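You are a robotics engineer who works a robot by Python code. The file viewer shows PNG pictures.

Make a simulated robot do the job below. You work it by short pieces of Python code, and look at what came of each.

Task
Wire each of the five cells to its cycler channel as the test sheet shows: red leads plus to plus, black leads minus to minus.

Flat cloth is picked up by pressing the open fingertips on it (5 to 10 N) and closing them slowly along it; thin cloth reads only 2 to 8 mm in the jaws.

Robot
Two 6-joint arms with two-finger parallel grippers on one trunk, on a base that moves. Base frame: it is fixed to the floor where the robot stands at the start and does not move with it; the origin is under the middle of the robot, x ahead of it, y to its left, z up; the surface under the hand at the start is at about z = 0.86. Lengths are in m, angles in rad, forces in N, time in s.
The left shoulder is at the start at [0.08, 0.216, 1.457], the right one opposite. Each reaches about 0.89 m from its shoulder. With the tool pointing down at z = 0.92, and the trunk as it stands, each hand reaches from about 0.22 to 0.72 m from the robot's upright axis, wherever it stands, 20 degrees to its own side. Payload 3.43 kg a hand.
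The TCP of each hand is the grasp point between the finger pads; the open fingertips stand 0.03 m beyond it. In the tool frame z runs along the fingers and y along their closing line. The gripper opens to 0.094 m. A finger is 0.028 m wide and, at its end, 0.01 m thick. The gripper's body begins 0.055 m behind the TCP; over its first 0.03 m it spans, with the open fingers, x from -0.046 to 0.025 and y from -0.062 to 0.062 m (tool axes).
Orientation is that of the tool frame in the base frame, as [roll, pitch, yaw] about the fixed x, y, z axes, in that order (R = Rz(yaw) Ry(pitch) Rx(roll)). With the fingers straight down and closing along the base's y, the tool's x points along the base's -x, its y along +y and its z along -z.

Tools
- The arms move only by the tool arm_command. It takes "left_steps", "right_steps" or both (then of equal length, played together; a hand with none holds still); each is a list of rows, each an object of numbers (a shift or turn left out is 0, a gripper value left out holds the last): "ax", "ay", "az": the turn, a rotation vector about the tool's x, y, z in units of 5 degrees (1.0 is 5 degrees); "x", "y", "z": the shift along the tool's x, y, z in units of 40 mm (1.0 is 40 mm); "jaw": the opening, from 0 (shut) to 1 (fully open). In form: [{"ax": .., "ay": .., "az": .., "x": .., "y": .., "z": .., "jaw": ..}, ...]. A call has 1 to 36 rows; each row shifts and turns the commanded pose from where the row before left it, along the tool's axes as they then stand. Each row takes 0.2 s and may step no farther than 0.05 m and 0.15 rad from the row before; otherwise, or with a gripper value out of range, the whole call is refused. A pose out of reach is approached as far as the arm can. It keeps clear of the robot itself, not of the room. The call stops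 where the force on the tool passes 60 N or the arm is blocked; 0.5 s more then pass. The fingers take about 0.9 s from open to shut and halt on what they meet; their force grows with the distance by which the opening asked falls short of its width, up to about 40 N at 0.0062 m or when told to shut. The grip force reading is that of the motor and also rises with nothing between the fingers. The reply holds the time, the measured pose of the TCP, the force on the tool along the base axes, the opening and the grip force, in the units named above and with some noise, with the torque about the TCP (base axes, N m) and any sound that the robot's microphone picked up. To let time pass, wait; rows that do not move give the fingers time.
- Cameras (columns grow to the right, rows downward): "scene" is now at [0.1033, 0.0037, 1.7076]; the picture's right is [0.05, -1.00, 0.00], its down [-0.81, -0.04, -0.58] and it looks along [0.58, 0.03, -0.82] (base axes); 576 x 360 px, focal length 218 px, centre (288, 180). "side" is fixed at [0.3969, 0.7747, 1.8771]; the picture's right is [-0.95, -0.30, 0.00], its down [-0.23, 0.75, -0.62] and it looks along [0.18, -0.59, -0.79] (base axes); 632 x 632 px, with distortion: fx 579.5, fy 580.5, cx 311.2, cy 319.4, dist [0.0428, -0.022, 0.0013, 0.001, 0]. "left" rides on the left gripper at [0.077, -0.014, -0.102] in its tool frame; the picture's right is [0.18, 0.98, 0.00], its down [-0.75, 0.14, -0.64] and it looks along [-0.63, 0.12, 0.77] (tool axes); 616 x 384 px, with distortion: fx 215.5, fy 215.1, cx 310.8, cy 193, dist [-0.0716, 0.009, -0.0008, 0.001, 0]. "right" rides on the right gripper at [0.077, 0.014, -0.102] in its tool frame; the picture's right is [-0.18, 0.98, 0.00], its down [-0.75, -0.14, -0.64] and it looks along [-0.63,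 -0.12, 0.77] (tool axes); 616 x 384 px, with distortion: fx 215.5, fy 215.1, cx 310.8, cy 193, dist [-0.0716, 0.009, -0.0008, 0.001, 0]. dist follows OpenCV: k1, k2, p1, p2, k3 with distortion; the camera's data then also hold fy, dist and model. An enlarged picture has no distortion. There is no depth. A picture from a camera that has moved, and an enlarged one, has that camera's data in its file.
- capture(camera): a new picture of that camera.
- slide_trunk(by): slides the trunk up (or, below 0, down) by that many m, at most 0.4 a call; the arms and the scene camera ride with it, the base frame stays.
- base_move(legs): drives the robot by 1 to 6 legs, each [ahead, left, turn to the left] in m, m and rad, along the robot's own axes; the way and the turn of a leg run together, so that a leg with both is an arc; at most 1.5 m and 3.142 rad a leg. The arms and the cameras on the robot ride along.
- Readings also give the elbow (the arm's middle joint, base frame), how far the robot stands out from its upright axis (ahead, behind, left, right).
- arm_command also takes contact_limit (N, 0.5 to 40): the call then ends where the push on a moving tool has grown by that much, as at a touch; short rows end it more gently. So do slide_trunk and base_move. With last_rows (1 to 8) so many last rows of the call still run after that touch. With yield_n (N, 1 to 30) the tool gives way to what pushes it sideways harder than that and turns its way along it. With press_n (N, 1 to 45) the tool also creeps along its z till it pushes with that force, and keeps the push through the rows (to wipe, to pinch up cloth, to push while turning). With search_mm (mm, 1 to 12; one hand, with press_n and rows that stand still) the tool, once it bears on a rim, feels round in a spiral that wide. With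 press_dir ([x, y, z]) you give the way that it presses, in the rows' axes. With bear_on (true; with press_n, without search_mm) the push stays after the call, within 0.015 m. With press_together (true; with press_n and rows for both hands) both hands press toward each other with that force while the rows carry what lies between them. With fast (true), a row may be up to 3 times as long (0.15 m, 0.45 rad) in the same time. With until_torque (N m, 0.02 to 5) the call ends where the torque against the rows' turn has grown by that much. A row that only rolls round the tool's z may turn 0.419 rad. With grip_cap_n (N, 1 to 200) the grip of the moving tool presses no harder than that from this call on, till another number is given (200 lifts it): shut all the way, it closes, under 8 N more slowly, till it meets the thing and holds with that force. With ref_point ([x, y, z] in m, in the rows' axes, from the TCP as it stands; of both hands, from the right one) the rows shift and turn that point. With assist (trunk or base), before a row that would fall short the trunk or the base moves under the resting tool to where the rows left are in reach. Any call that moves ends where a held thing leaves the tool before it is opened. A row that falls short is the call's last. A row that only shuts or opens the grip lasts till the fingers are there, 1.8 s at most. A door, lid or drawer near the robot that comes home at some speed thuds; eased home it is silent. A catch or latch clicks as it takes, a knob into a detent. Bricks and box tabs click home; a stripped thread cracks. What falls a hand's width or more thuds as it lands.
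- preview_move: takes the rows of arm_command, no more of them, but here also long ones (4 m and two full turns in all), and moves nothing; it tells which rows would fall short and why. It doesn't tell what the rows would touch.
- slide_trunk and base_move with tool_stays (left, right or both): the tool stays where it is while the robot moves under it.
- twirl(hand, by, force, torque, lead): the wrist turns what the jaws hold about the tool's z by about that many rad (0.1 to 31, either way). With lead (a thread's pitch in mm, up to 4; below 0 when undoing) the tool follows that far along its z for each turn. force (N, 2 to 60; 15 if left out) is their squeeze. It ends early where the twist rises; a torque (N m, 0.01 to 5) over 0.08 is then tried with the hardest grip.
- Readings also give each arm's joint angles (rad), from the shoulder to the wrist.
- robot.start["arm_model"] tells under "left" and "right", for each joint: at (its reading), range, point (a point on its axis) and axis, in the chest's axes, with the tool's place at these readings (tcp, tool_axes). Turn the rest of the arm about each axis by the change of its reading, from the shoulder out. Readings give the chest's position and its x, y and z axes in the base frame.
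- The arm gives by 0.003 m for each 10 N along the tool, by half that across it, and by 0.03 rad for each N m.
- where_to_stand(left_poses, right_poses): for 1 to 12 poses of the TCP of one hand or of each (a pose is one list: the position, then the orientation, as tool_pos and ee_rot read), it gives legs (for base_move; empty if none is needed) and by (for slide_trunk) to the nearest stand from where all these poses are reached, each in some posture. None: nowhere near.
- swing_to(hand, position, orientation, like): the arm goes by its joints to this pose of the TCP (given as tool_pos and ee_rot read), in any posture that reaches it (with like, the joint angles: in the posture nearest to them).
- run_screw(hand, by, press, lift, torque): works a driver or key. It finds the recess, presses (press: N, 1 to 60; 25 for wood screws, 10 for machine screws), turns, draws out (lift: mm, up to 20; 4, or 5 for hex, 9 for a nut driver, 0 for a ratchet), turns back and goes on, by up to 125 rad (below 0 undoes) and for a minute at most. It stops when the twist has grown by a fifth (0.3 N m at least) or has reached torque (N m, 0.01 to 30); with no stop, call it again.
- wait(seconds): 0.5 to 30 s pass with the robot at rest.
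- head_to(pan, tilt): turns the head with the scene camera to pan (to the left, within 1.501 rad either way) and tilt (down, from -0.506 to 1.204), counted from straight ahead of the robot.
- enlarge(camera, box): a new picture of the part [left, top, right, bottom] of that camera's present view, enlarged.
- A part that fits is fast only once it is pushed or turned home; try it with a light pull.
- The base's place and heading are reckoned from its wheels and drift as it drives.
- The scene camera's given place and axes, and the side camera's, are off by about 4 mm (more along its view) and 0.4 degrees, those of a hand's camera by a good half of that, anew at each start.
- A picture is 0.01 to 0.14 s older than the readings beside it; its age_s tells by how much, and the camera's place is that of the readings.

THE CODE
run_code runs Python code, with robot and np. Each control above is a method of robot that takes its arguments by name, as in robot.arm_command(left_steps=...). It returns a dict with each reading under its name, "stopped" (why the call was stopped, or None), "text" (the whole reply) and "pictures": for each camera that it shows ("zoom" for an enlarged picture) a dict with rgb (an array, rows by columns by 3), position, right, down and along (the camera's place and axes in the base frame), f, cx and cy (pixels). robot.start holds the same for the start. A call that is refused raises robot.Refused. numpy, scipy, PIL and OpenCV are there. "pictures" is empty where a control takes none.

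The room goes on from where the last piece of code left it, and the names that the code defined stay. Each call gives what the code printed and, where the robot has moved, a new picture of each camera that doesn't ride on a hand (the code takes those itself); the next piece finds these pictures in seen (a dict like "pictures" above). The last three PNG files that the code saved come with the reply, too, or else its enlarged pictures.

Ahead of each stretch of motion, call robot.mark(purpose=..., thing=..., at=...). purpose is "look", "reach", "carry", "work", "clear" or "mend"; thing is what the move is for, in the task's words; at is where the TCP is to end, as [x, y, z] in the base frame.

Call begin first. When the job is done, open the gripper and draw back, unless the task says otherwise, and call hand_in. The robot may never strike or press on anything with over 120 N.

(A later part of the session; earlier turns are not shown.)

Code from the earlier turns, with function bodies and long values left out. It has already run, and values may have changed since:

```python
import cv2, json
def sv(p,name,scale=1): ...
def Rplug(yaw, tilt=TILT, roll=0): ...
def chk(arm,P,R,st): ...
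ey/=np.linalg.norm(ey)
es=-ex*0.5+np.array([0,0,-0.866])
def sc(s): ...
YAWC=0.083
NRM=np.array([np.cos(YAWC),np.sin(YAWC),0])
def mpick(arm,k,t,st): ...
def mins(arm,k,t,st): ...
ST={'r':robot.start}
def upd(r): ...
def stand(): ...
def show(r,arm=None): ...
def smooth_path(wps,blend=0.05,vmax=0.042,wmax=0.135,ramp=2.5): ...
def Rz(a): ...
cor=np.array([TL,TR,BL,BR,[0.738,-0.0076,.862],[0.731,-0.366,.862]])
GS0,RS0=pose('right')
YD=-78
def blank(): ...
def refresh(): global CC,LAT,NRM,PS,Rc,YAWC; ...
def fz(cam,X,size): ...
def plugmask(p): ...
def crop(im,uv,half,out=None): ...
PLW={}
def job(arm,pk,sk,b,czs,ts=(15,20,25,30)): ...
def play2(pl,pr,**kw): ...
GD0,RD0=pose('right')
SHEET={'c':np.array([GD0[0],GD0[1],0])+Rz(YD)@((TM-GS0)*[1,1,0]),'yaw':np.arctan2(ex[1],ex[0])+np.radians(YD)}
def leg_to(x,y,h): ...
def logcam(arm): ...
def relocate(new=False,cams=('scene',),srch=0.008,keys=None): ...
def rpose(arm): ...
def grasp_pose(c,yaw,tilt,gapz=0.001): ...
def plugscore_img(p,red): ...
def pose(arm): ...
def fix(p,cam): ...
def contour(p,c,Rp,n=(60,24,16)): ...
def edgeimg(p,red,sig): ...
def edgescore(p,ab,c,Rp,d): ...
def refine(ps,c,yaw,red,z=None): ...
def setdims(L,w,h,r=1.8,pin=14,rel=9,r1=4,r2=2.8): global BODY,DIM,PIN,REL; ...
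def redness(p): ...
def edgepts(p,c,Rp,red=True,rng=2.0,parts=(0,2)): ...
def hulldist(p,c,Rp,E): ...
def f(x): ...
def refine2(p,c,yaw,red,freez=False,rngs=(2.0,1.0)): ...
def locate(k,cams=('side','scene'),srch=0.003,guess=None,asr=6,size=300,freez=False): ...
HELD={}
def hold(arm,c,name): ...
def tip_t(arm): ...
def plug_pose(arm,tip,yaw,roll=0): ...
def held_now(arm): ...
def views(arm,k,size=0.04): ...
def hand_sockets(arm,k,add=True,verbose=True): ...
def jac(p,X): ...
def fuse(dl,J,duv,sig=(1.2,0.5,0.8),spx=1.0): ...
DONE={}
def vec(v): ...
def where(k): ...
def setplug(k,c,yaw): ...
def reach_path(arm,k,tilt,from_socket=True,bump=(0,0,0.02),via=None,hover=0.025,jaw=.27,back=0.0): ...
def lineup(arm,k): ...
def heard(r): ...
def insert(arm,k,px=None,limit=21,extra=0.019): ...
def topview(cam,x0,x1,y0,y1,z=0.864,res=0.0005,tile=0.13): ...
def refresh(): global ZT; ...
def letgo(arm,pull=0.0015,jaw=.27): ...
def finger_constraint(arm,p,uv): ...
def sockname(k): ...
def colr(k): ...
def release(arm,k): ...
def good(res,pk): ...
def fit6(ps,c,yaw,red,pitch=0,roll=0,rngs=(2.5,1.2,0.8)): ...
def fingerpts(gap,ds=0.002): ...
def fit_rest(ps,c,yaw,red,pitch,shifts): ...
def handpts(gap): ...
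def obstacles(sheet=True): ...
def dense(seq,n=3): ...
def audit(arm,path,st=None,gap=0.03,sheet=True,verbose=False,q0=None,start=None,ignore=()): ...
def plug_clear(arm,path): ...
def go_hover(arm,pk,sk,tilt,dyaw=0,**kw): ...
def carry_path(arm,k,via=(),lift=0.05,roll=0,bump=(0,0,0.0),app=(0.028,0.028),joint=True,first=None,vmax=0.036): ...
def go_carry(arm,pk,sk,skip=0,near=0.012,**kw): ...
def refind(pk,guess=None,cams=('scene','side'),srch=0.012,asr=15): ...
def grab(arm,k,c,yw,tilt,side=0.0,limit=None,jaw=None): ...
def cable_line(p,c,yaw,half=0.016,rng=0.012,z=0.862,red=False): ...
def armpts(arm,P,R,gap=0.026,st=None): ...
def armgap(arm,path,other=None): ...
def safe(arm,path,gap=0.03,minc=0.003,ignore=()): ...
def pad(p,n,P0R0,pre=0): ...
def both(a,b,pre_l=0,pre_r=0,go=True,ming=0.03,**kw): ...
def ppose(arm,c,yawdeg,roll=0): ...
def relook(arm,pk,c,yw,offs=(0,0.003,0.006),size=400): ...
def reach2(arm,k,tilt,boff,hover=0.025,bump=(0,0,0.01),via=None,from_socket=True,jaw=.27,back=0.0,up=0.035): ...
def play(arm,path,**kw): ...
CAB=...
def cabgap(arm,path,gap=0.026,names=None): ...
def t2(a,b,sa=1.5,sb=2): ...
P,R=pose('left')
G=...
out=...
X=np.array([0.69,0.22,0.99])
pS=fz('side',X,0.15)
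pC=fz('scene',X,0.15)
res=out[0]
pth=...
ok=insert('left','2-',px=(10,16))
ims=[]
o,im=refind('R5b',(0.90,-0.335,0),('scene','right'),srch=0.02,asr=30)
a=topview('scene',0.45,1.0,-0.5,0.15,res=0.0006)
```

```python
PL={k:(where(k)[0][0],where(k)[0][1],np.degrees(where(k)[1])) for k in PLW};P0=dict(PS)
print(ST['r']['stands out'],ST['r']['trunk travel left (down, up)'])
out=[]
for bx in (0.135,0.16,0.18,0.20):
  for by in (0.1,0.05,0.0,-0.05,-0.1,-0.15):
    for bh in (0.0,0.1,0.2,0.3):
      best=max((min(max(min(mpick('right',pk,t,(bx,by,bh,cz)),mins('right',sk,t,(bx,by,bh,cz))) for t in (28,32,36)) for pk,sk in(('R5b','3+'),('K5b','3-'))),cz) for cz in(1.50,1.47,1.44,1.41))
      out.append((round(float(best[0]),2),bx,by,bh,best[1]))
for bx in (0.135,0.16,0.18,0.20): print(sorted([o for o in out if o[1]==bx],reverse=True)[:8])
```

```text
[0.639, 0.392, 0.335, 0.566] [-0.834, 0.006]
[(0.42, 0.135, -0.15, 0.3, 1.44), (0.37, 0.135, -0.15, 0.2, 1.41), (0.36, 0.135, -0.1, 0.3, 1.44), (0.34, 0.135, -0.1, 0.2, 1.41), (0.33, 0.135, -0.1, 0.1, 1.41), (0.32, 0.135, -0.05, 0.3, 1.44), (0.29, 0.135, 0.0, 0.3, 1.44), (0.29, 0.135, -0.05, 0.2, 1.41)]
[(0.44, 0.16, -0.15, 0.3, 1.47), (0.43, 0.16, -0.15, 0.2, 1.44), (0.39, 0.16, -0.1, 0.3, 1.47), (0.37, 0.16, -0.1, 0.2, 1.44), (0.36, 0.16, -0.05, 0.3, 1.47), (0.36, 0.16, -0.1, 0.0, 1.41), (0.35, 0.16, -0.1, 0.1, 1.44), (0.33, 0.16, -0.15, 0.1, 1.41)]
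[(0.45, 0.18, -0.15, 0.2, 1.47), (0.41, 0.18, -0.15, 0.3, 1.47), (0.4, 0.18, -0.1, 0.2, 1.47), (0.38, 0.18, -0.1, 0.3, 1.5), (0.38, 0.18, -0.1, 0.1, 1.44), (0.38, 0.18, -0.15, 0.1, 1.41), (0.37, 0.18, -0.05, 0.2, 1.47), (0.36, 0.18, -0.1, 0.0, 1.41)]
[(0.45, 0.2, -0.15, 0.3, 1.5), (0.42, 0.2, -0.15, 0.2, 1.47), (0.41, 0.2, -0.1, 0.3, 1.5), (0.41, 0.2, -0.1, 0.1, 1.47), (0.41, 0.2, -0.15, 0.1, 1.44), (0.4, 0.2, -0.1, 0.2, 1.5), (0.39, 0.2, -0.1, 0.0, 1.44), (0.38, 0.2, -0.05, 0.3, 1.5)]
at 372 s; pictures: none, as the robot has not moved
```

```python
print(GD0,GS0,YD,es,ey); print(RS0); print(RD0); print(SHEET); print(cor)
def sheetposes():
    return [(GD0+Rz(YD)@(-0.075*es-0.02*ey),RD0),(GD0,RD0),(GD0+[0,0,.042],RD0),(GS0+[-0.03,-0.43,.042],Rz(-52)@RS0),(GS0+[-0.03,-0.23,.042],Rz(-26)@RS0),(GS0+[-0.03,-0.05,.02],RS0),(GS0+[-0.025,-0.02,0],RS0),(GS0+[-0.025,-0.02,0]-0.07*es,RS0)]
out=[]
for bx in (0.135,0.16,0.18):
  for by in (-0.05,-0.1,-0.15,-0.2):
    for bh in (0.0,0.1,0.2,0.3):
      best=max((min(max(min(mpick('right',pk,t,(bx,by,bh,cz)),mins('right',sk,t,(bx,by,bh,cz))) for t in (28,32,36)) for pk,sk in(('R5b','3+'),('K5b','3-'))),cz) for cz in(1.50,1.47,1.44,1.41))
      sh=[round(float(sc(chk('right',P,R,(bx,by,bh,1.50)))),2) for P,R in sheetposes()]
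      out.append((round(float(min(best[0],min(sh))),2),round(float(best[0]),2),bx,by,bh,best[1],sh))
for o in sorted(out,reverse=True)[:20]: print(o)
print([round(float(sc(chk('right',P,R,(0.09,-0.244,0.005,1.50)))),2) for P,R in sheetposes()])
```

```text
[ 0.6572 -0.8308  1.1205] [ 0.6958 -0.1882  1.1198] -78 [-0.4999  0.0106 -0.866 ] [0.0213 0.9998 0.    ]
[[ 0.3629  0.8655 -0.3453]
 [ 0.7113 -0.0179  0.7027]
 [ 0.602  -0.5006 -0.6221]]
[[ 0.7712  0.1616  0.6158]
 [-0.2118 -0.8471  0.4875]
 [ 0.6004 -0.5063 -0.619 ]]
{'c': array([ 0.6596, -0.8279,  0.    ]), 'yaw': np.float64(-1.3826580947376874)}
[[ 0.6972 -0.0065  1.1261]
 [ 0.6896 -0.3639  1.1274]
 [ 0.548  -0.0036  0.868 ]
 [ 0.5427 -0.364   0.868 ]
 [ 0.738  -0.0076  0.862 ]
 [ 0.731  -0.366   0.862 ]]
(-0.18, 0.05, 0.135, -0.2, 0.2, 1.41, [0.18, 0.25, 0.18, -0.11, -0.18, -0.13, -0.05, -0.11])
(-0.2, 0.08, 0.18, -0.2, 0.1, 1.41, [0.1, 0.19, 0.11, -0.14, -0.2, -0.13, -0.05, -0.11])
(-0.21, 0.16, 0.16, -0.2, 0.2, 1.41, [0.12, 0.2, 0.12, -0.15, -0.21, -0.15, -0.06, -0.13])
(-0.22, 0.22, 0.135, -0.2, 0.3, 1.41, [0.15, 0.22, 0.15, -0.14, -0.22, -0.17, -0.08, -0.15])
(-0.24, 0.24, 0.18, -0.2, 0.2, 1.41, [0.08, 0.16, 0.08, -0.18, -0.24, -0.16, -0.08, -0.15])
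(-0.26, 0.32, 0.16, -0.2, 0.3, 1.41, [0.11, 0.18, 0.1, -0.19, -0.26, -0.19, -0.1, -0.17])
(-0.28, 0.35, 0.18, -0.2, 0.3, 1.44, [0.07, 0.14, 0.06, -0.22, -0.28, -0.2, -0.11, -0.18])
(-9.0, 0.45, 0.18, -0.15, 0.2, 1.47, [-9.0, 0.05, 0.16, -0.2, -0.31, -0.25, -0.16, -0.23])
(-9.0, 0.44, 0.16, -0.15, 0.3, 1.47, [-9.0, -9.0, 0.07, -0.2, -0.32, -0.27, -0.19, -0.25])
(-9.0, 0.43, 0.16, -0.15, 0.2, 1.44, [-9.0, -9.0, 0.11, -0.16, -0.28, -0.24, -0.15, -0.21])
(-9.0, 0.42, 0.135, -0.15, 0.3, 1.44, [-9.0, -9.0, -9.0, -0.15, -0.28, -0.25, -0.17, -0.23])
(-9.0, 0.41, 0.18, -0.15, 0.3, 1.47, [-9.0, 0.01, 0.12, -0.23, -0.35, -0.29, -0.2, -0.26])
(-9.0, 0.4, 0.18, -0.1, 0.2, 1.47, [-9.0, -9.0, -9.0, -0.19, -0.36, -0.33, -0.25, -0.31])
(-9.0, 0.39, 0.16, -0.1, 0.3, 1.47, [-9.0, -9.0, -9.0, -0.18, -0.37, -0.35, -0.27, -0.32])
(-9.0, 0.38, 0.18, -0.1, 0.3, 1.5, [-9.0, -9.0, -9.0, -0.22, -0.4, -0.37, -0.29, -0.34])
(-9.0, 0.38, 0.18, -0.1, 0.1, 1.44, [-9.0, -9.0, -9.0, -0.16, -0.32, -0.3, -0.21, -0.27])
(-9.0, 0.38, 0.18, -0.15, 0.1, 1.41, [-9.0, 0.07, 0.18, -0.16, -0.26, -0.22, -0.13, -0.19])
(-9.0, 0.37, 0.18, -0.05, 0.2, 1.47, [-9.0, -9.0, -9.0, -0.15, -0.4, -0.41, -0.33, -0.38])
(-9.0, 0.37, 0.16, -0.1, 0.2, 1.44, [-9.0, -9.0, -9.0, -0.15, -0.33, -0.31, -0.23, -0.29])
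(-9.0, 0.37, 0.135, -0.15, 0.2, 1.41, [-9.0, -9.0, 0.03, -0.11, -0.24, -0.21, -0.13, -0.19])
[0.27, 0.31, 0.3, 0.07, 0.01, 0.06, 0.15, 0.1]
at 372 s; pictures: none, as the robot has not moved
```

```python
for cand in ((0.17,-0.10,0.3,1.50),(0.18,-0.10,0.3,1.50),(0.17,-0.12,0.3,1.50)):
    print(cand,[[round(float(min(mpick('right',pk,t,cand),mins('right',sk,t,cand))),2) for t in (24,28,32,36)] for pk,sk in(('R5b','3+'),('K5b','3-'))])
release('left','2-')
P,R=pose('left')
LP=(np.array([0.45,0.58,1.04]),Rplug(np.radians(35),np.radians(25)),.27)
w=[(P,R,.27),(P-0.035*R[:,2]-0.005*NRM,R,.27),(np.array([0.60,0.33,1.135]),Rplug(np.radians(10),np.radians(32)),.27),LP]
pth=smooth_path(w,blend=0.05)
CAB['K1']=[(0.733,0.236,1.094),(0.69,0.235,1.07),(0.63,0.24,1.0),(0.57,0.25,0.92)]
ok=safe('left',pth);print(ok,cabgap('left',pth))
if ok:
    robot.mark(purpose='clear',thing='black lead in channel 2 minus',at=vec(LP[0]))
    r=play('left',pth);show(r,'left')
p=fz('side',np.array([0.72,0.2,0.99]),0.2);sv(cv2.resize(p['rgb'],None,fx=1.6,fy=1.6,interpolation=cv2.INTER_CUBIC),'b.png')
```

```text
(0.17, -0.1, 0.3, 1.5) [[0.22, 0.26, 0.3, 0.33], [0.3, 0.35, 0.4, 0.45]]
(0.18, -0.1, 0.3, 1.5) [[0.28, 0.32, 0.36, 0.38], [0.29, 0.34, 0.38, 0.44]]
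(0.17, -0.12, 0.3, 1.5) [[0.23, 0.28, 0.31, 0.34], [0.33, 0.37, 0.42, 0.47]]
  light pull: F(n,l,z) [ 1.1937  1.1068 -0.4   ] moved [-1.2299  0.7926 -0.1761] []
  rows 15 joint margin 0.24  reach 0.170 jump 0.05 {'cycler/fing': (0.008, 0), 'walls/fing': (0.019, 0), 'plug2+/fing': (0.01, 1), 'plug2-/fing': (0.005, 0)}
  other arm 0.301 at row 0
True {'K3': (0.062, 3), 'K2': (0.181, 2), 'R4': (0.274, 2), 'K4': (0.312, 2), 'R1': (0.075, 4), 'R3': (0.038, 2), 'R2': (0.115, 2), 'K1': (0.037, 2)}
t 377.2 stopped: None
  left [0.4511 0.5813 1.0405] [-3.136  0.438 -2.535] F [-0.5, -0.9, -0.2] T [0.0, 0.03, 0.02] gap 0.0255 0.0 q [ 0.6  -0.29  0.    2.24  0.04 -1.51 -0.08]
  stand [0.1356 0.1544 0.0998 1.5033] ["left joints allow a turn about the tool's z of: [2.793, -2.967]"]
at 377 s; pictures: scene, side, b.png
```

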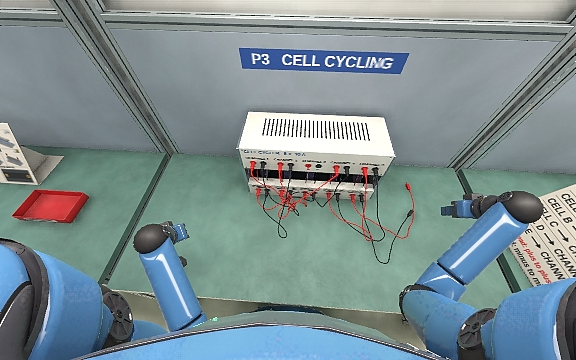

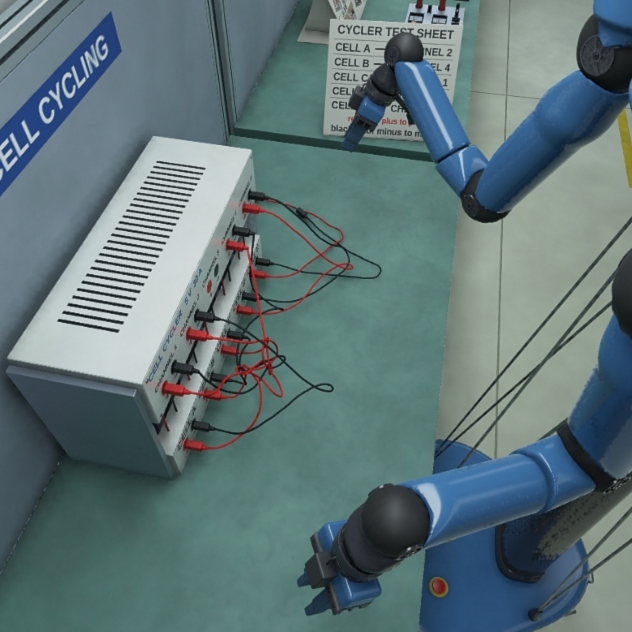

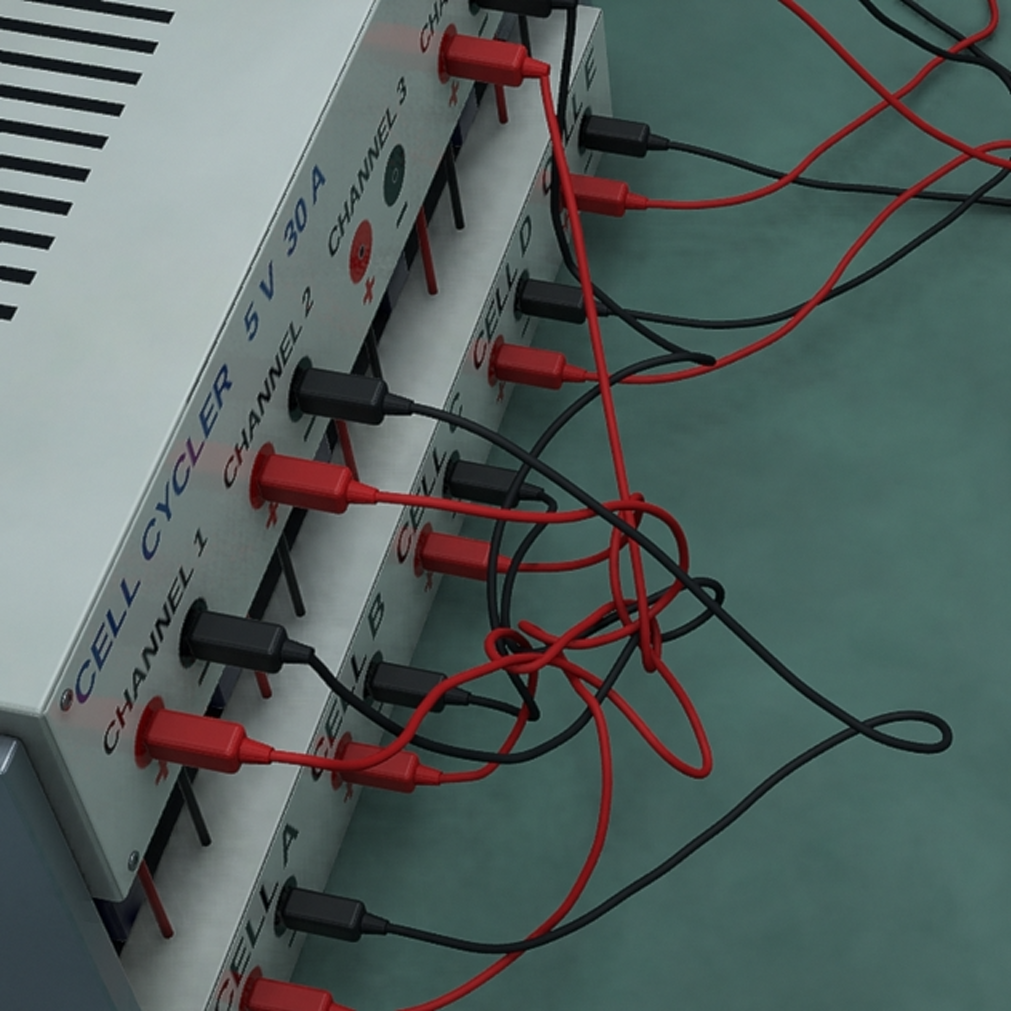

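```python
c,yw=where('R5b');G,RG=grasp_pose(c,yw,np.radians(32))
robot.mark(purpose='reach',thing='red lead for channel 3 plus',at=vec(G))
r=upd(robot.base_move(legs=[leg_to(0.17,-0.10,0.3)]));show(r)
relocate(True,('scene',),0.012);print({k:PS[k] for k in('3+','3-','E+')},YAWC)
ims=[]
for pk in('K5b','R5b'):
    o,im=refind(pk,None,('side','right'));ims.append(im)
sv(np.hstack(ims),'a.png')
```

```text
t 379.6 stopped: None
  left [0.3907 0.3891 1.04  ] [-3.137  0.437 -2.333] F [-0.5, -0.2, 0.6] T [0.0, 0.02, 0.0] gap 0.0255 0.1 q [ 0.6  -0.29  0.    2.24  0.04 -1.51 -0.08]
  right [ 0.7513 -0.4469  1.1234] [ 3.141  0.429 -2.853] F [-0.5, 0.0, 1.0] T [-0.06, -0.01, 0.01] gap 0.0259 0.1 q [ 0.8   0.27  0.    1.9   0.31 -1.84 -0.65]
  stand [ 0.1669 -0.0898  0.3008  1.5031] []
scene 17 sockets
grid [0.7818 0.1524 0.8996 0.0831 0.1946 0.1078] sd [0.5395 0.2796 0.4546 1.2859 0.1142 0.0507]
scene [ 2.1216 -0.3081  1.1065 -0.7805 -1.5583  0.2593] rms 0.5660762258129987
side [-4.4681  0.3263  2.7713  1.4005  0.6785  1.1465] rms 0.25782146650490756
left [ 0.2858 -1.1713 -2.0255  3.0507 -3.6462 -1.4837] rms 0.7238087245615747
right [-0.1341  0.5291 -1.546   0.356   3.0197 -4.4924] rms 0.6613534156828953
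{0: array([0., 0., 0.]), 1: array([0.5559, 1.8715, 0.0383]), 2: array([-1.5718,  2.7516,  0.6666]), 3: array([-0.7138, -2.0973, -2.4812]), 4: array([-0.7875, -0.847 , -1.5281]), 5: array([-2.4465,  1.9865, -0.2164])}
{'3+': array([0.7777, 0.1743, 1.0942]), '3-': array([0.781 , 0.1345, 1.0942]), 'E+': array([ 0.7955, -0.0406,  0.8996])} 0.0828378671928001
  K5b side [ 0.762  -0.3046  0.8665] -34.5 fill 0.96 edges 45 res 0.07
  K5b right [ 0.7616 -0.3034  0.8665] -34.2 fill 0.98 edges 57 res 0.22
  R5b side [ 0.8985 -0.2801  0.8665] 22.2 fill 1.04 edges 0 res 9.00
  R5b right [ 0.9057 -0.3153  0.8665] 10.7 fill 0.89 edges 46 res 0.25
at 380 s; pictures: scene, side, a.png
```

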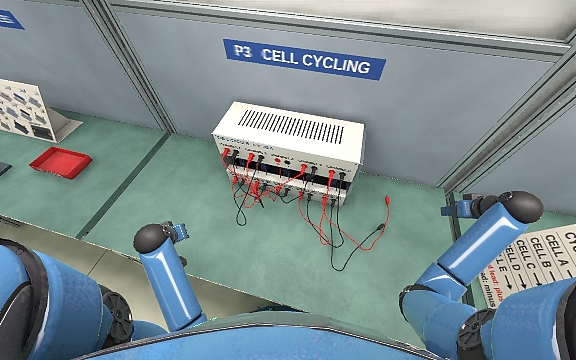

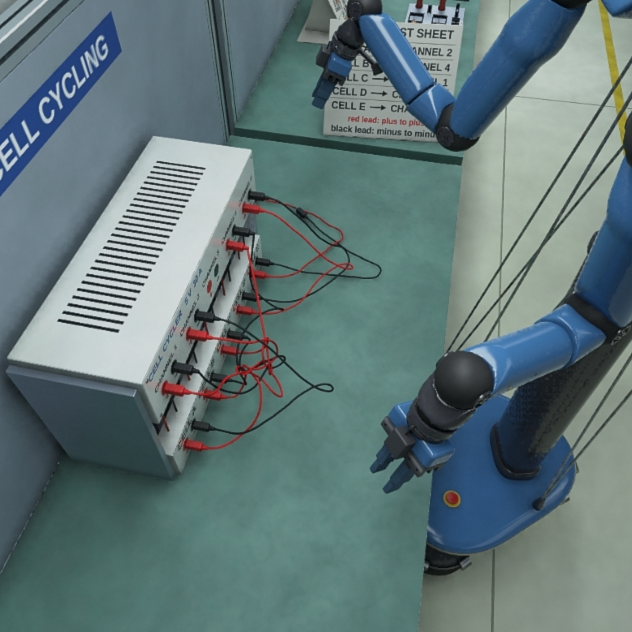

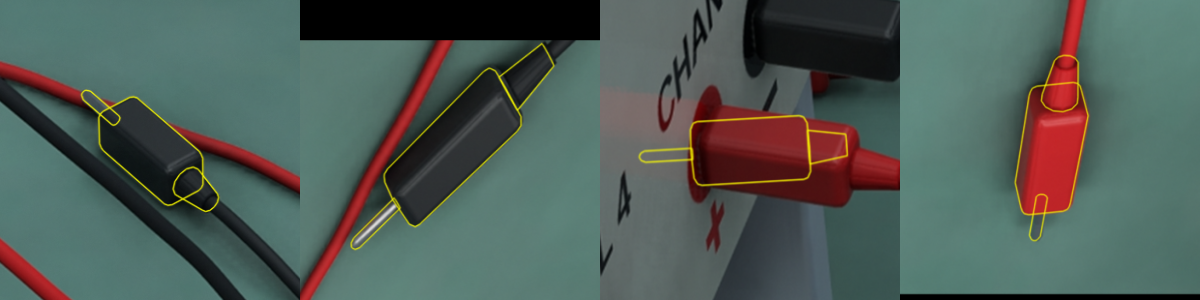

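```python
pth,G=reach2('right','R5b',32,(-0.01,0,0.016),from_socket=False,bump=(0,0,0.01))
ok=safe('right',pth);print(ok,cabgap('right',pth))
if ok:
    robot.mark(purpose='reach',thing='red lead for channel 3 plus',at=vec(G))
    r=play('right',pth);show(r,'right')
    rs,im=locate('R5b',('right',),size=400,srch=0.006);res=rs[0];print(good(res,'R5b'))
    out,im2=relook('right','R5b',res[0],res[1],(-0.003,0.003));sv(np.hstack([im,im2]),'a.png')
```

```text
rows 10 joint margin 0.18  reach 0.052 jump 0.05 {}
  other arm 0.314 at row 7
True {'K3': (0.578, 8), 'K2': (0.304, 8), 'R4': (0.24, 8), 'K4': (0.199, 8), 'R1': (0.552, 8), 'R3': (0.534, 8), 'R2': (0.342, 8), 'K1': (0.514, 8)}
t 382.0 stopped: None
  right [ 0.8891 -0.3212  0.918 ] [ 3.139  0.553 -2.959] F [0.6, 0.2, 0.2] T [0.0, 0.01, 0.02] gap 0.0259 0.1 q [ 0.44  0.39  0.    1.01  0.22 -0.89 -0.42]
  stand [ 0.1664 -0.0933  0.3004  1.5029] ["right joints allow a turn about the tool's z of: [3.316, -2.443]"]
  R5b right [ 0.9073 -0.3159  0.8665] 11.2 fill 0.85 edges 51 res 0.11
True
   -0.003 [ 0.9073 -0.3159  0.8665] 11.3 49 0.12
   0.003 [ 0.9073 -0.3159  0.8665] 11.3 49 0.12
at 382 s; pictures: scene, side, a.png
```

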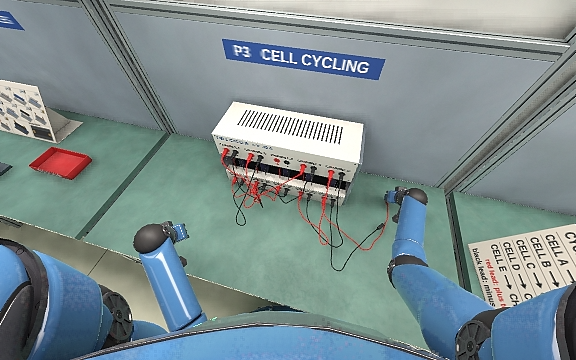

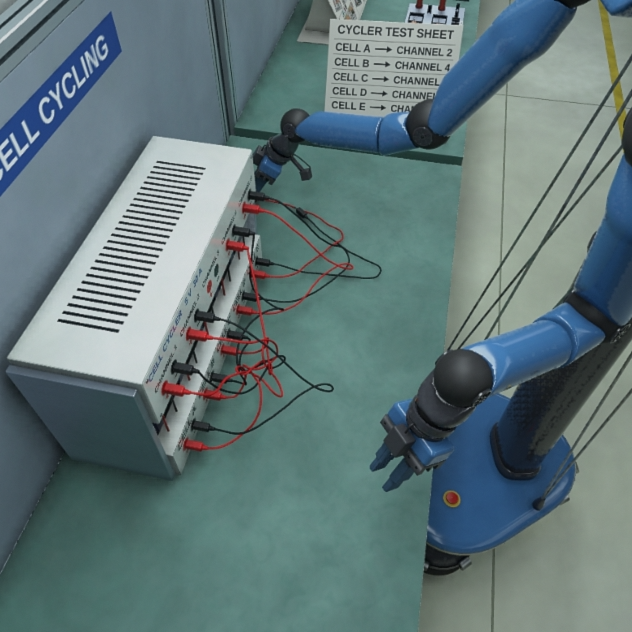

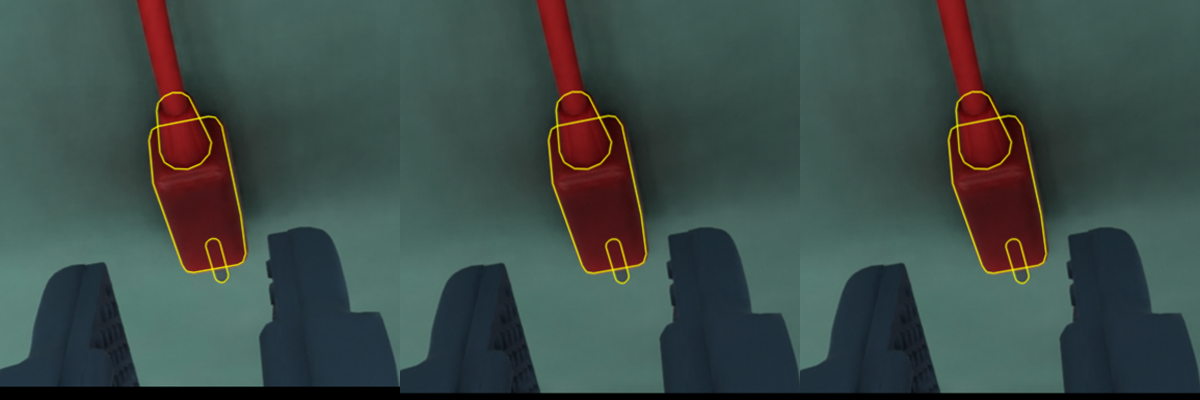

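```python
ok=grab('right','R5b',res[0],res[1],32)
CAB['R4']=[(0.754,-0.044,1.094),(0.70,-0.05,1.05),(0.63,-0.075,0.975),(0.57,-0.10,0.93),(0.62,-0.05,0.915),(0.70,0.03,0.895)]
CAB['K4']=[(0.758,-0.084,1.094),(0.71,-0.10,1.06),(0.65,-0.125,0.98),(0.60,-0.15,0.935),(0.58,-0.12,0.91),(0.66,-0.02,0.89)]
CAB['R2']=[(0.745,0.063,1.094),(0.70,0.17,1.025),(0.65,0.26,0.97)]
def tpose(arm,c,yawdeg,tiltdeg,roll=0):
    R=Rplug(np.radians(yawdeg),np.radians(tiltdeg),np.radians(roll));return np.array(c)-R@HELD[arm]['c'],R
if ok:
    via=[tpose('right',(0.83,-0.35,0.96),8,34),tpose('right',(0.71,-0.27,1.06),10,40),tpose('right',(0.645,-0.12,1.10),15,44),tpose('right',(0.64,0.04,1.11),12,40),tpose('right',(0.665,0.155,1.112),6,34)]
    kw=dict(via=via,first=[-0.008,-0.012,0.025],joint=False,vmax=0.032,app=(0.032,0.008))
    pth,Ppre=carry_path('right','3+',**kw)
    print(np.round(plug_clear('right',pth)*1e3).astype(int));print(safe('right',pth,0.013),cabgap('right',pth,0.013))
    print(np.array([np.r_[p[0]+p[1]@HELD['right']['c'],chk('right',p[0],p[1],stand())[0][[0,1,3,5]]] for p in pth])[::2])
blank()
```

```text
grab: None gap 0.0129 40.2 F [-0.7, -1.0, 0.7] err [-0.011   0.2761  0.8042]
held {'c': array([0.0006, 0.    , 0.0334]), 'a': array([-0.8452,  0.    ,  0.5345]), 'tilt': np.float64(0.5639168473383334), 'name': 'R5b'}
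[182 185 192 198 203 198 183 171 162 155 146 134 121 103  91  86  85  84  84  82  80  74  70  71  81  61  32  14   8]
  rows 29 joint margin 0.16  reach 0.037 jump 0.07 {'table': (0.004, 0)}
  other arm 0.184 at row 25
True {'K3': (0.141, 28), 'K2': (0.1, 21), 'R4': (0.081, 18), 'K4': (0.073, 14), 'R1': (0.155, 27), 'R3': (0.088, 27), 'R2': (0.046, 27), 'K1': (0.049, 28)}
[[ 0.9056 -0.3184  0.8719  0.4399  0.4161  0.9094 -0.8003]
 [ 0.8801 -0.3339  0.9104  0.4792  0.292   1.2201 -0.9804]
 [ 0.8369 -0.3456  0.9528  0.5202  0.1479  1.542  -1.1396]
 [ 0.7934 -0.3256  0.9905  0.5013  0.0084  1.8135 -1.2335]
 [ 0.7511 -0.2974  1.0257  0.4517 -0.1198  2.0439 -1.2913]
 [ 0.7107 -0.2647  1.0587  0.3643 -0.2382  2.2406 -1.3204]
 [ 0.6844 -0.2109  1.0758  0.1603 -0.3089  2.3396 -1.3066]
 [ 0.6602 -0.1551  1.0906 -0.0922 -0.3382  2.3969 -1.3142]
 [ 0.6444 -0.0965  1.1014 -0.3529 -0.2821  2.3883 -1.3959]
 [ 0.6424 -0.0354  1.1053 -0.5405 -0.137   2.2912 -1.5231]
 [ 0.641   0.0258  1.109  -0.6687  0.0169  2.157  -1.6147]
 [ 0.65    0.0855  1.1108 -0.7325  0.1961  1.9617 -1.6792]
 [ 0.665   0.1437  1.1111 -0.7617  0.3818  1.7151 -1.7004]
 [ 0.7164  0.1691  1.0995 -0.6915  0.5225  1.4618 -1.6097]
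 [ 0.7403  0.1712  1.0942 -0.6561  0.5614  1.3783 -1.5555]]
at 384 s; pictures: scene, side, a.png
```

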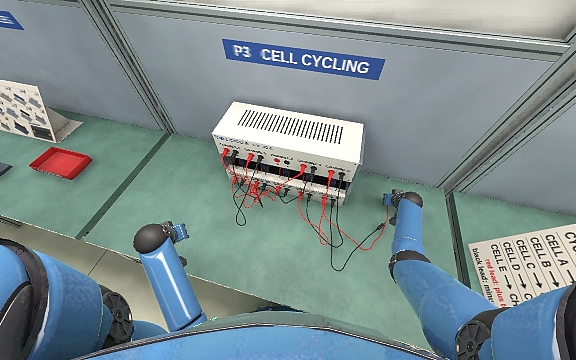

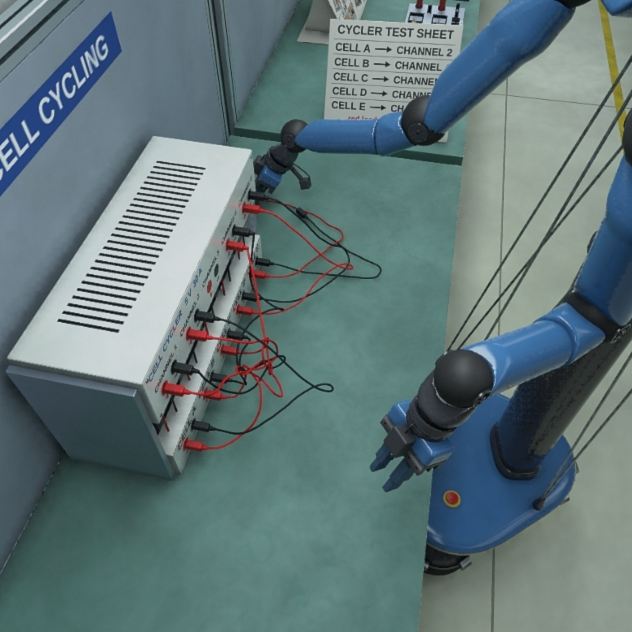

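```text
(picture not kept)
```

```python
im=go_carry('right','R5b','3+',**kw)
if im is not None: sv(im,'a.png')
a=topview('side',0.45,0.92,-0.45,0.25,res=0.0006);sv(a,'b.png')
```

```text
plug clearance (mm) [182 185 192 198 203 198 183 171 162 155 146 134 121 103  91  86  85  84  84  82  80  74  70  71  81  61  32  14   8]
  rows 29 joint margin 0.16  reach 0.037 jump 0.07 {'table': (0.004, 0)}
  other arm 0.184 at row 25
t 390.0 stopped: None
  right [0.7244 0.1698 1.1245] [ 3.141  0.565 -3.058] F [-0.5, 0.1, -0.5] T [0.01, 0.01, -0.02] gap 0.0125 40.2 q [-0.65  0.56  0.    1.38 -0.42 -1.56  0.79]
  stand [ 0.166  -0.0928  0.3005  1.5029] ["right joints allow a turn about the tool's z of: [2.094, -3.665]"]
  hand sees [('2+', 47, np.float64(12.03)), ('2-', 49, np.float64(12.09)), ('4+', 50, np.float64(12.03)), ('4-', 40, np.float64(12.04))] shift n,l,z [0.1034 1.4555 0.966 ]
  socket - tip (n,l,z) [ 6.4463  1.9246 -0.2399] axis [0.1199 0.052 ]
  side: disc edges 72 px/mm [[-13.4, -4.5, -1.9], [-2.3, 10.3, -9.3]]
at 390 s; pictures: scene, side, a.png, b.png
```

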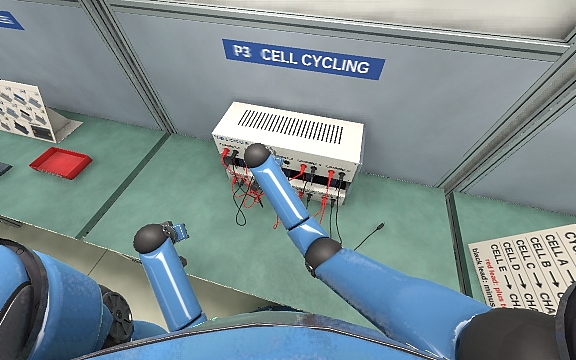

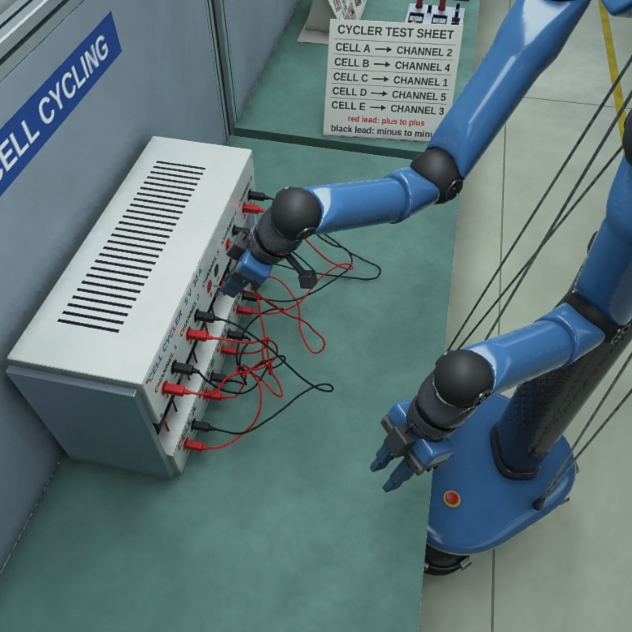

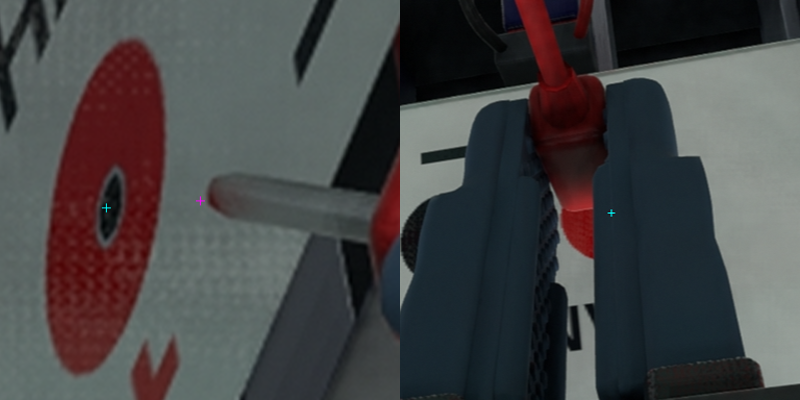

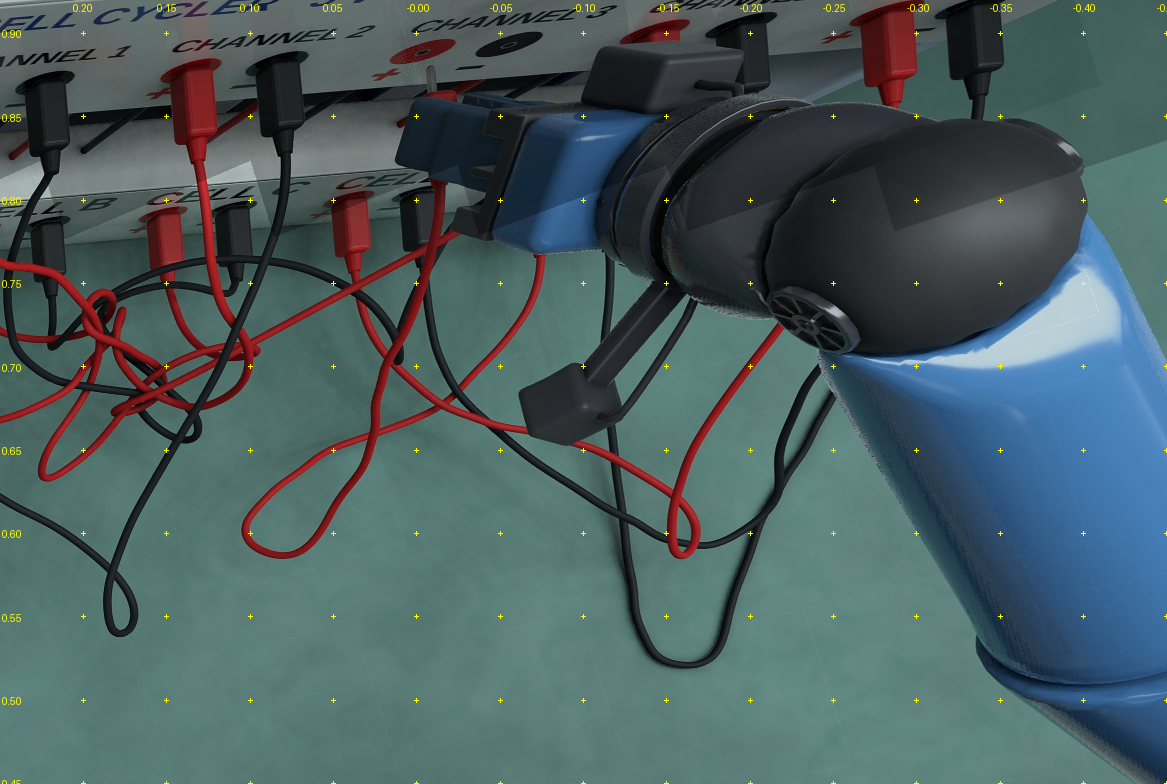

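```python
ok=insert('right','3+',px=(8,-8))
if ok: DONE['3+']='R5b'
o,im=refind('K5b',None,('scene',),asr=25);sv(im,'a.png')
```

```text
insert 3+ aim [ 6.9965  2.2479 -0.8071] moved [22.1607  1.4033 -0.8078] depth 15.2 F [-8.146 -2.635  0.8  ] ['heard: snap'] stopped in row 14 (r of 14
  K5b scene [ 0.7621 -0.3043  0.8665] -34.6 fill 0.91 edges 48 res 0.25
at 393 s; pictures: scene, side, a.png
```

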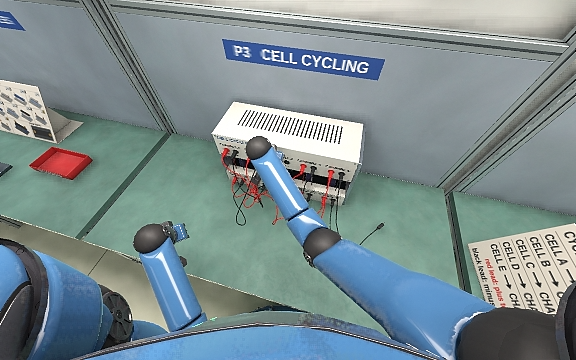

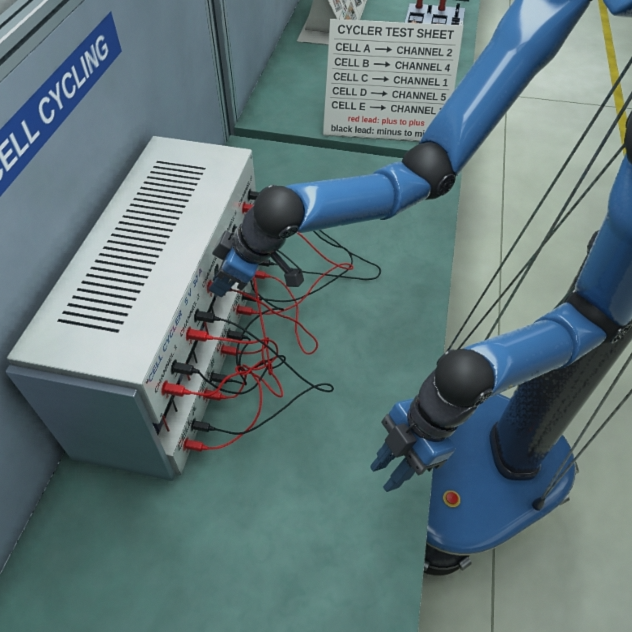

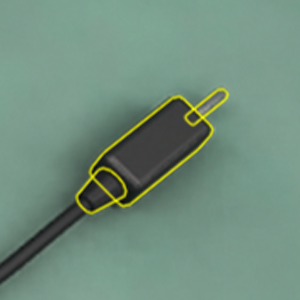

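```python
release('right','3+')
CAB['R5']=[(0.737,0.171,1.094),(0.69,0.16,1.05),(0.64,0.13,0.97),(0.59,0.10,0.90)]
via=[(*tpose('right',(0.665,0.09,1.125),5,36),.27),(*tpose('right',(0.65,-0.10,1.11),0,42),.27),(*tpose('right',(0.71,-0.26,1.02),-18,36),.27)]
c,yw=where('K5b');G,RG=grasp_pose(c,yw,np.radians(30));P,R=pose('right')
w=[(P,R,.27),(P-0.035*R[:,2]-0.005*NRM,R,.27)]+via+[(G+[-0.004,0,0.045],RG,.27),(G+[0,0,0.025],RG,.27)]
pth=smooth_path(w,blend=0.06)
ok=safe('right',pth);g=cabgap('right',pth+[(G,RG,None)]);print(ok,g)
if ok and min(v[0] for v in g.values())>0.015:
    robot.mark(purpose='reach',thing='black lead for channel 3 minus',at=vec(G))
    r=play('right',pth);show(r,'right')
    rs,im=locate('K5b',('right',),size=400,srch=0.006);res=rs[0];print(good(res,'K5b'))
    out,im2=relook('right','K5b',res[0],res[1],(0.003,0.006));sv(np.hstack([im,im2]),'a.png')
a=topview('side',0.45,0.92,-0.45,0.25,res=0.0006);sv(a,'b.png')
```

```text
light pull: F(n,l,z) [4.2435 0.3501 1.    ] moved [-1.4921 -0.0826 -1.5278] []
  rows 19 joint margin 0.24  reach 0.099 jump 0.07 {'cycler/fing': (0.006, 0), 'walls/fing': (0.017, 0), 'plug3+/fing': (0.003, 0)}
  other arm 0.211 at row 2
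True {'K3': (0.179, 2), 'K2': (0.087, 4), 'R4': (0.078, 9), 'K4': (0.053, 10), 'R1': (0.186, 2), 'R3': (0.114, 2), 'R2': (0.059, 2), 'K1': (0.08, 2), 'R5': (0.042, 2)}
t 401.4 stopped: None
  right [ 0.7442 -0.2969  0.9185] [-3.137  0.52   2.543] F [0.3, -0.2, -0.2] T [-0.01, 0.0, 0.02] gap 0.0256 0.1 q [ 0.2   0.    0.    1.55 -0.36 -1.17  0.78]
  stand [ 0.1669 -0.093   0.3005  1.5028] ["right joints allow a turn about the tool's z of: [2.094, -3.665]"]
  K5b right [ 0.7489 -0.295   0.8665] -37.5 fill 1.14 edges 28 res 0.16
  fit doubtful (array([ 0.7489, -0.295 ,  0.8665]), np.float64(-0.6543609568242047), np.float64(1.138687552725028), 28, 0.1608323376081479) [ 0.7621 -0.3043  0.8665] -0.6045764257647371
False
   0.003 [ 0.7537 -0.2986  0.8665] -36.0 30 0.17
   0.006 [ 0.7553 -0.2999  0.8665] -34.9 29 0.17
at 401 s; pictures: scene, side, a.png, b.png
```

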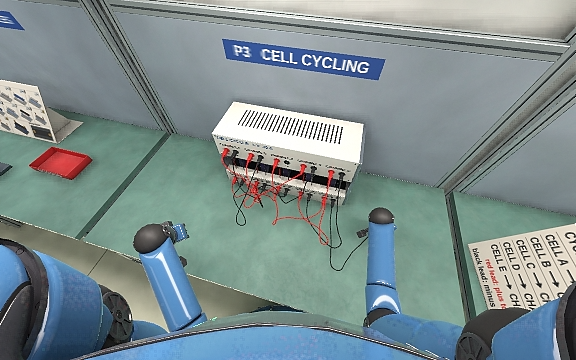

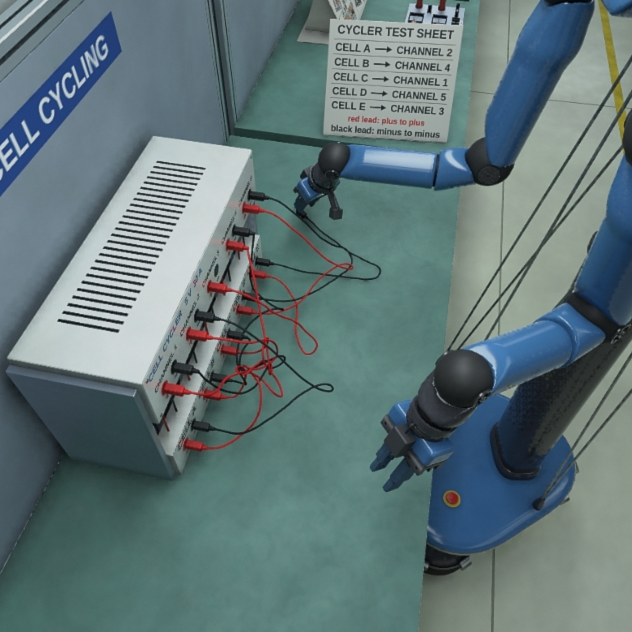

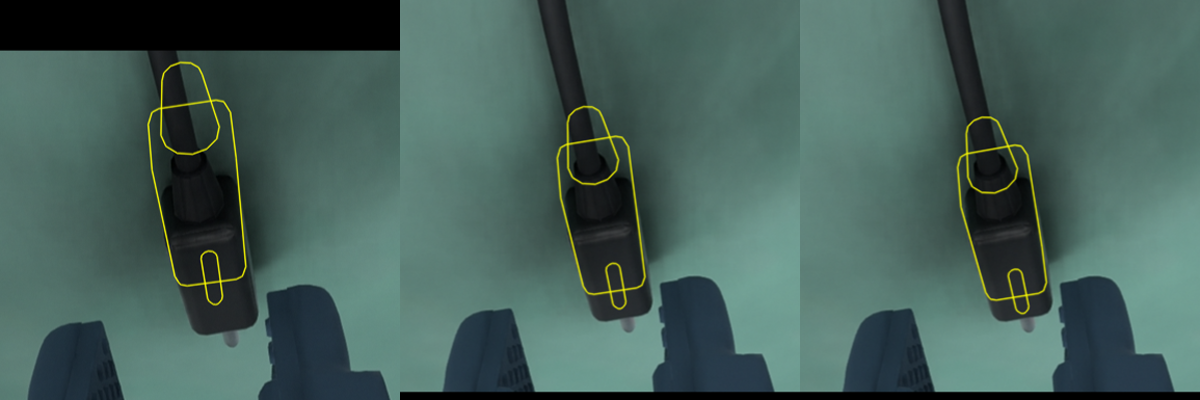

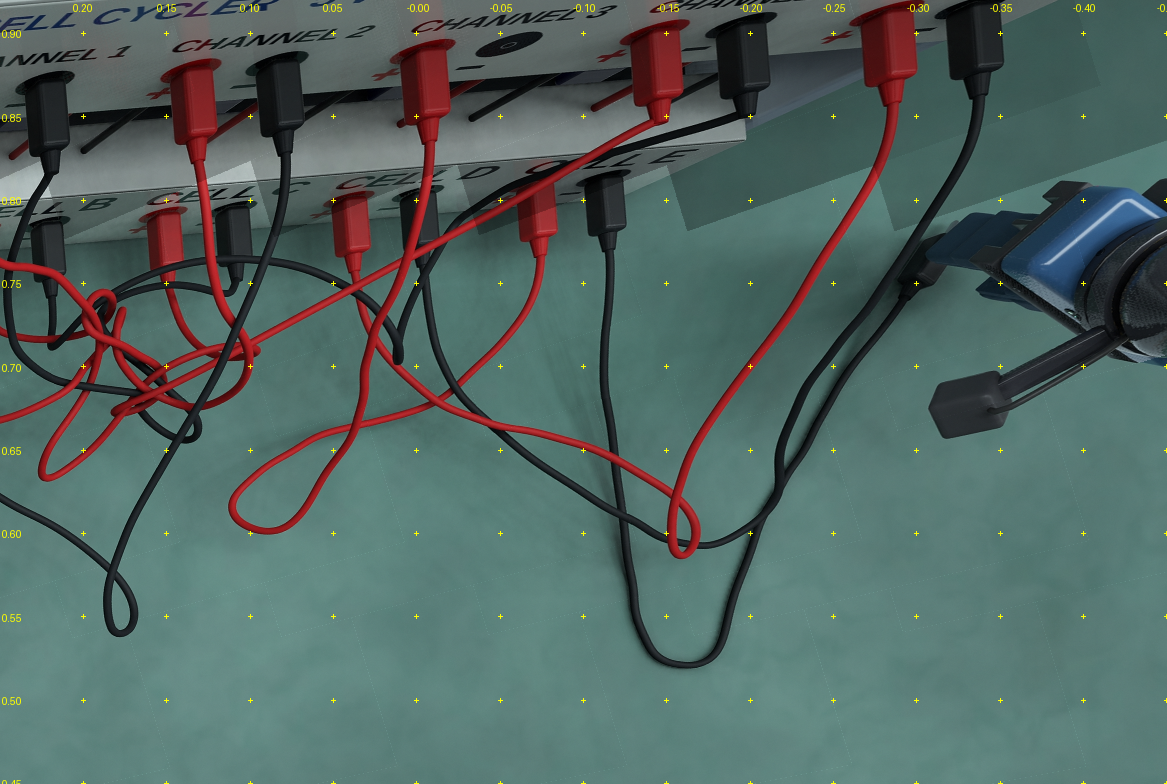

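```python
c,yw=where('K5b')
out,im2=relook('right','K5b',c,yw,(-0.002,0.0,0.002));sv(im2,'a.png')
```

```text
-0.002 [ 0.7622 -0.3047  0.8665] -34.1 52 0.13
   0.0 [ 0.7622 -0.3047  0.8665] -34.1 52 0.13
   0.002 [ 0.7622 -0.3047  0.8665] -34.1 53 0.13
at 401 s; pictures: a.png
```

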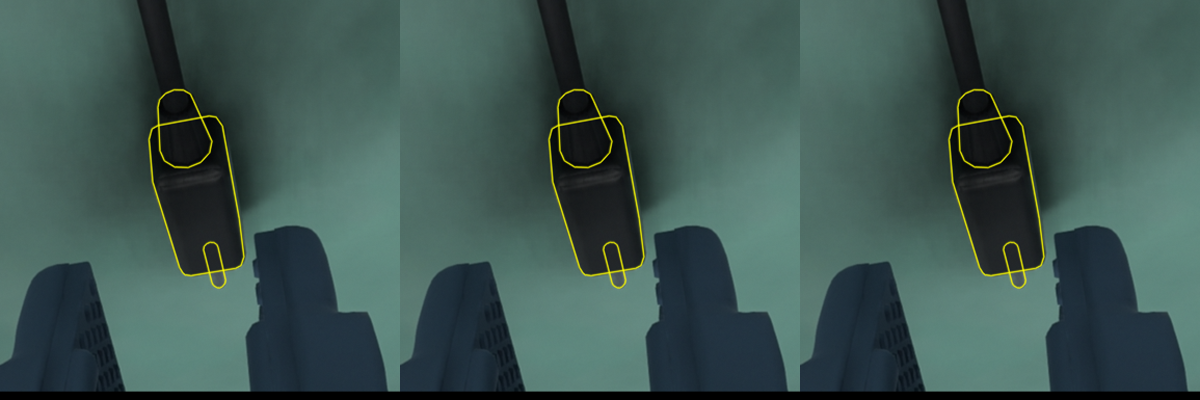

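```python
res=out[1]
if grab('right','K5b',res[0],res[1],30):
    via=[tpose('right',(0.69,-0.26,1.0),-15,36),tpose('right',(0.63,-0.12,1.075),5,43),tpose('right',(0.63,0.02,1.10),8,39),tpose('right',(0.665,0.115,1.11),6,33)]
    kw=dict(via=via,first=[-0.006,0.002,0.025],joint=False,vmax=0.03,app=(0.032,0.008))
    pth,Ppre=carry_path('right','3-',**kw);g=cabgap('right',pth,0.013);print(g)
    if min(v[0] for v in g.values())>0.012:
        im=go_carry('right','K5b','3-',**kw)
        if im is not None: sv(im,'a.png')
a=topview('side',0.45,0.92,-0.45,0.25,res=0.0006);sv(a,'b.png')
```

```text
grab: None gap 0.0126 39.9 F [-0.3, 0.2, 0.1] err [0.8822 1.8614 1.0778]
held {'c': array([-0.    ,  0.    ,  0.0335]), 'a': array([-0.8651,  0.    ,  0.5016]), 'tilt': np.float64(0.5254978939171201), 'name': 'K5b'}
{'K3': (0.174, 23), 'K2': (0.093, 23), 'R4': (0.078, 12), 'K4': (0.057, 2), 'R1': (0.187, 22), 'R3': (0.12, 23), 'R2': (0.024, 23), 'K1': (0.089, 23), 'R5': (0.023, 23)}
  plug clearance (mm) [166 166 166 166 163 162 156 144 134 117 105 100  99  97  95  91  85  73  65  63  41  27  14   8]
  rows 24 joint margin 0.22  reach 0.125 jump 0.05 {'plug3+/fing': (0.017, 23), 'table': (0.004, 0)}
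  other arm 0.211 at row 19
t 408.4 stopped: None
  right [0.7282 0.13   1.1223] [-3.137  0.527 -3.057] F [0.1, 0.1, 0.4] T [-0.01, 0.0, 0.0] gap 0.0126 40.3 q [-0.6   0.49  0.    1.51 -0.38 -1.62  0.72]
  stand [ 0.1669 -0.0929  0.3005  1.5028] ["right joints allow a turn about the tool's z of: [2.269, -3.665]"]
  hand sees [('2+', 48, np.float64(12.02)), ('2-', 47, np.float64(12.06)), ('3+', 53, np.float64(12.07)), ('4+', 50, np.float64(12.02)), ('4-', 50, np.float64(11.98))] shift n,l,z [0.3994 1.4037 0.1484]
  socket - tip (n,l,z) [7.7175 1.197  1.2405] axis [0.0685 0.0621]
  side: disc edges 72 px/mm [[-13.1, -4.3, -1.8], [-2.2, 9.8, -9.4]]
at 408 s; pictures: scene, side, a.png, b.png
```

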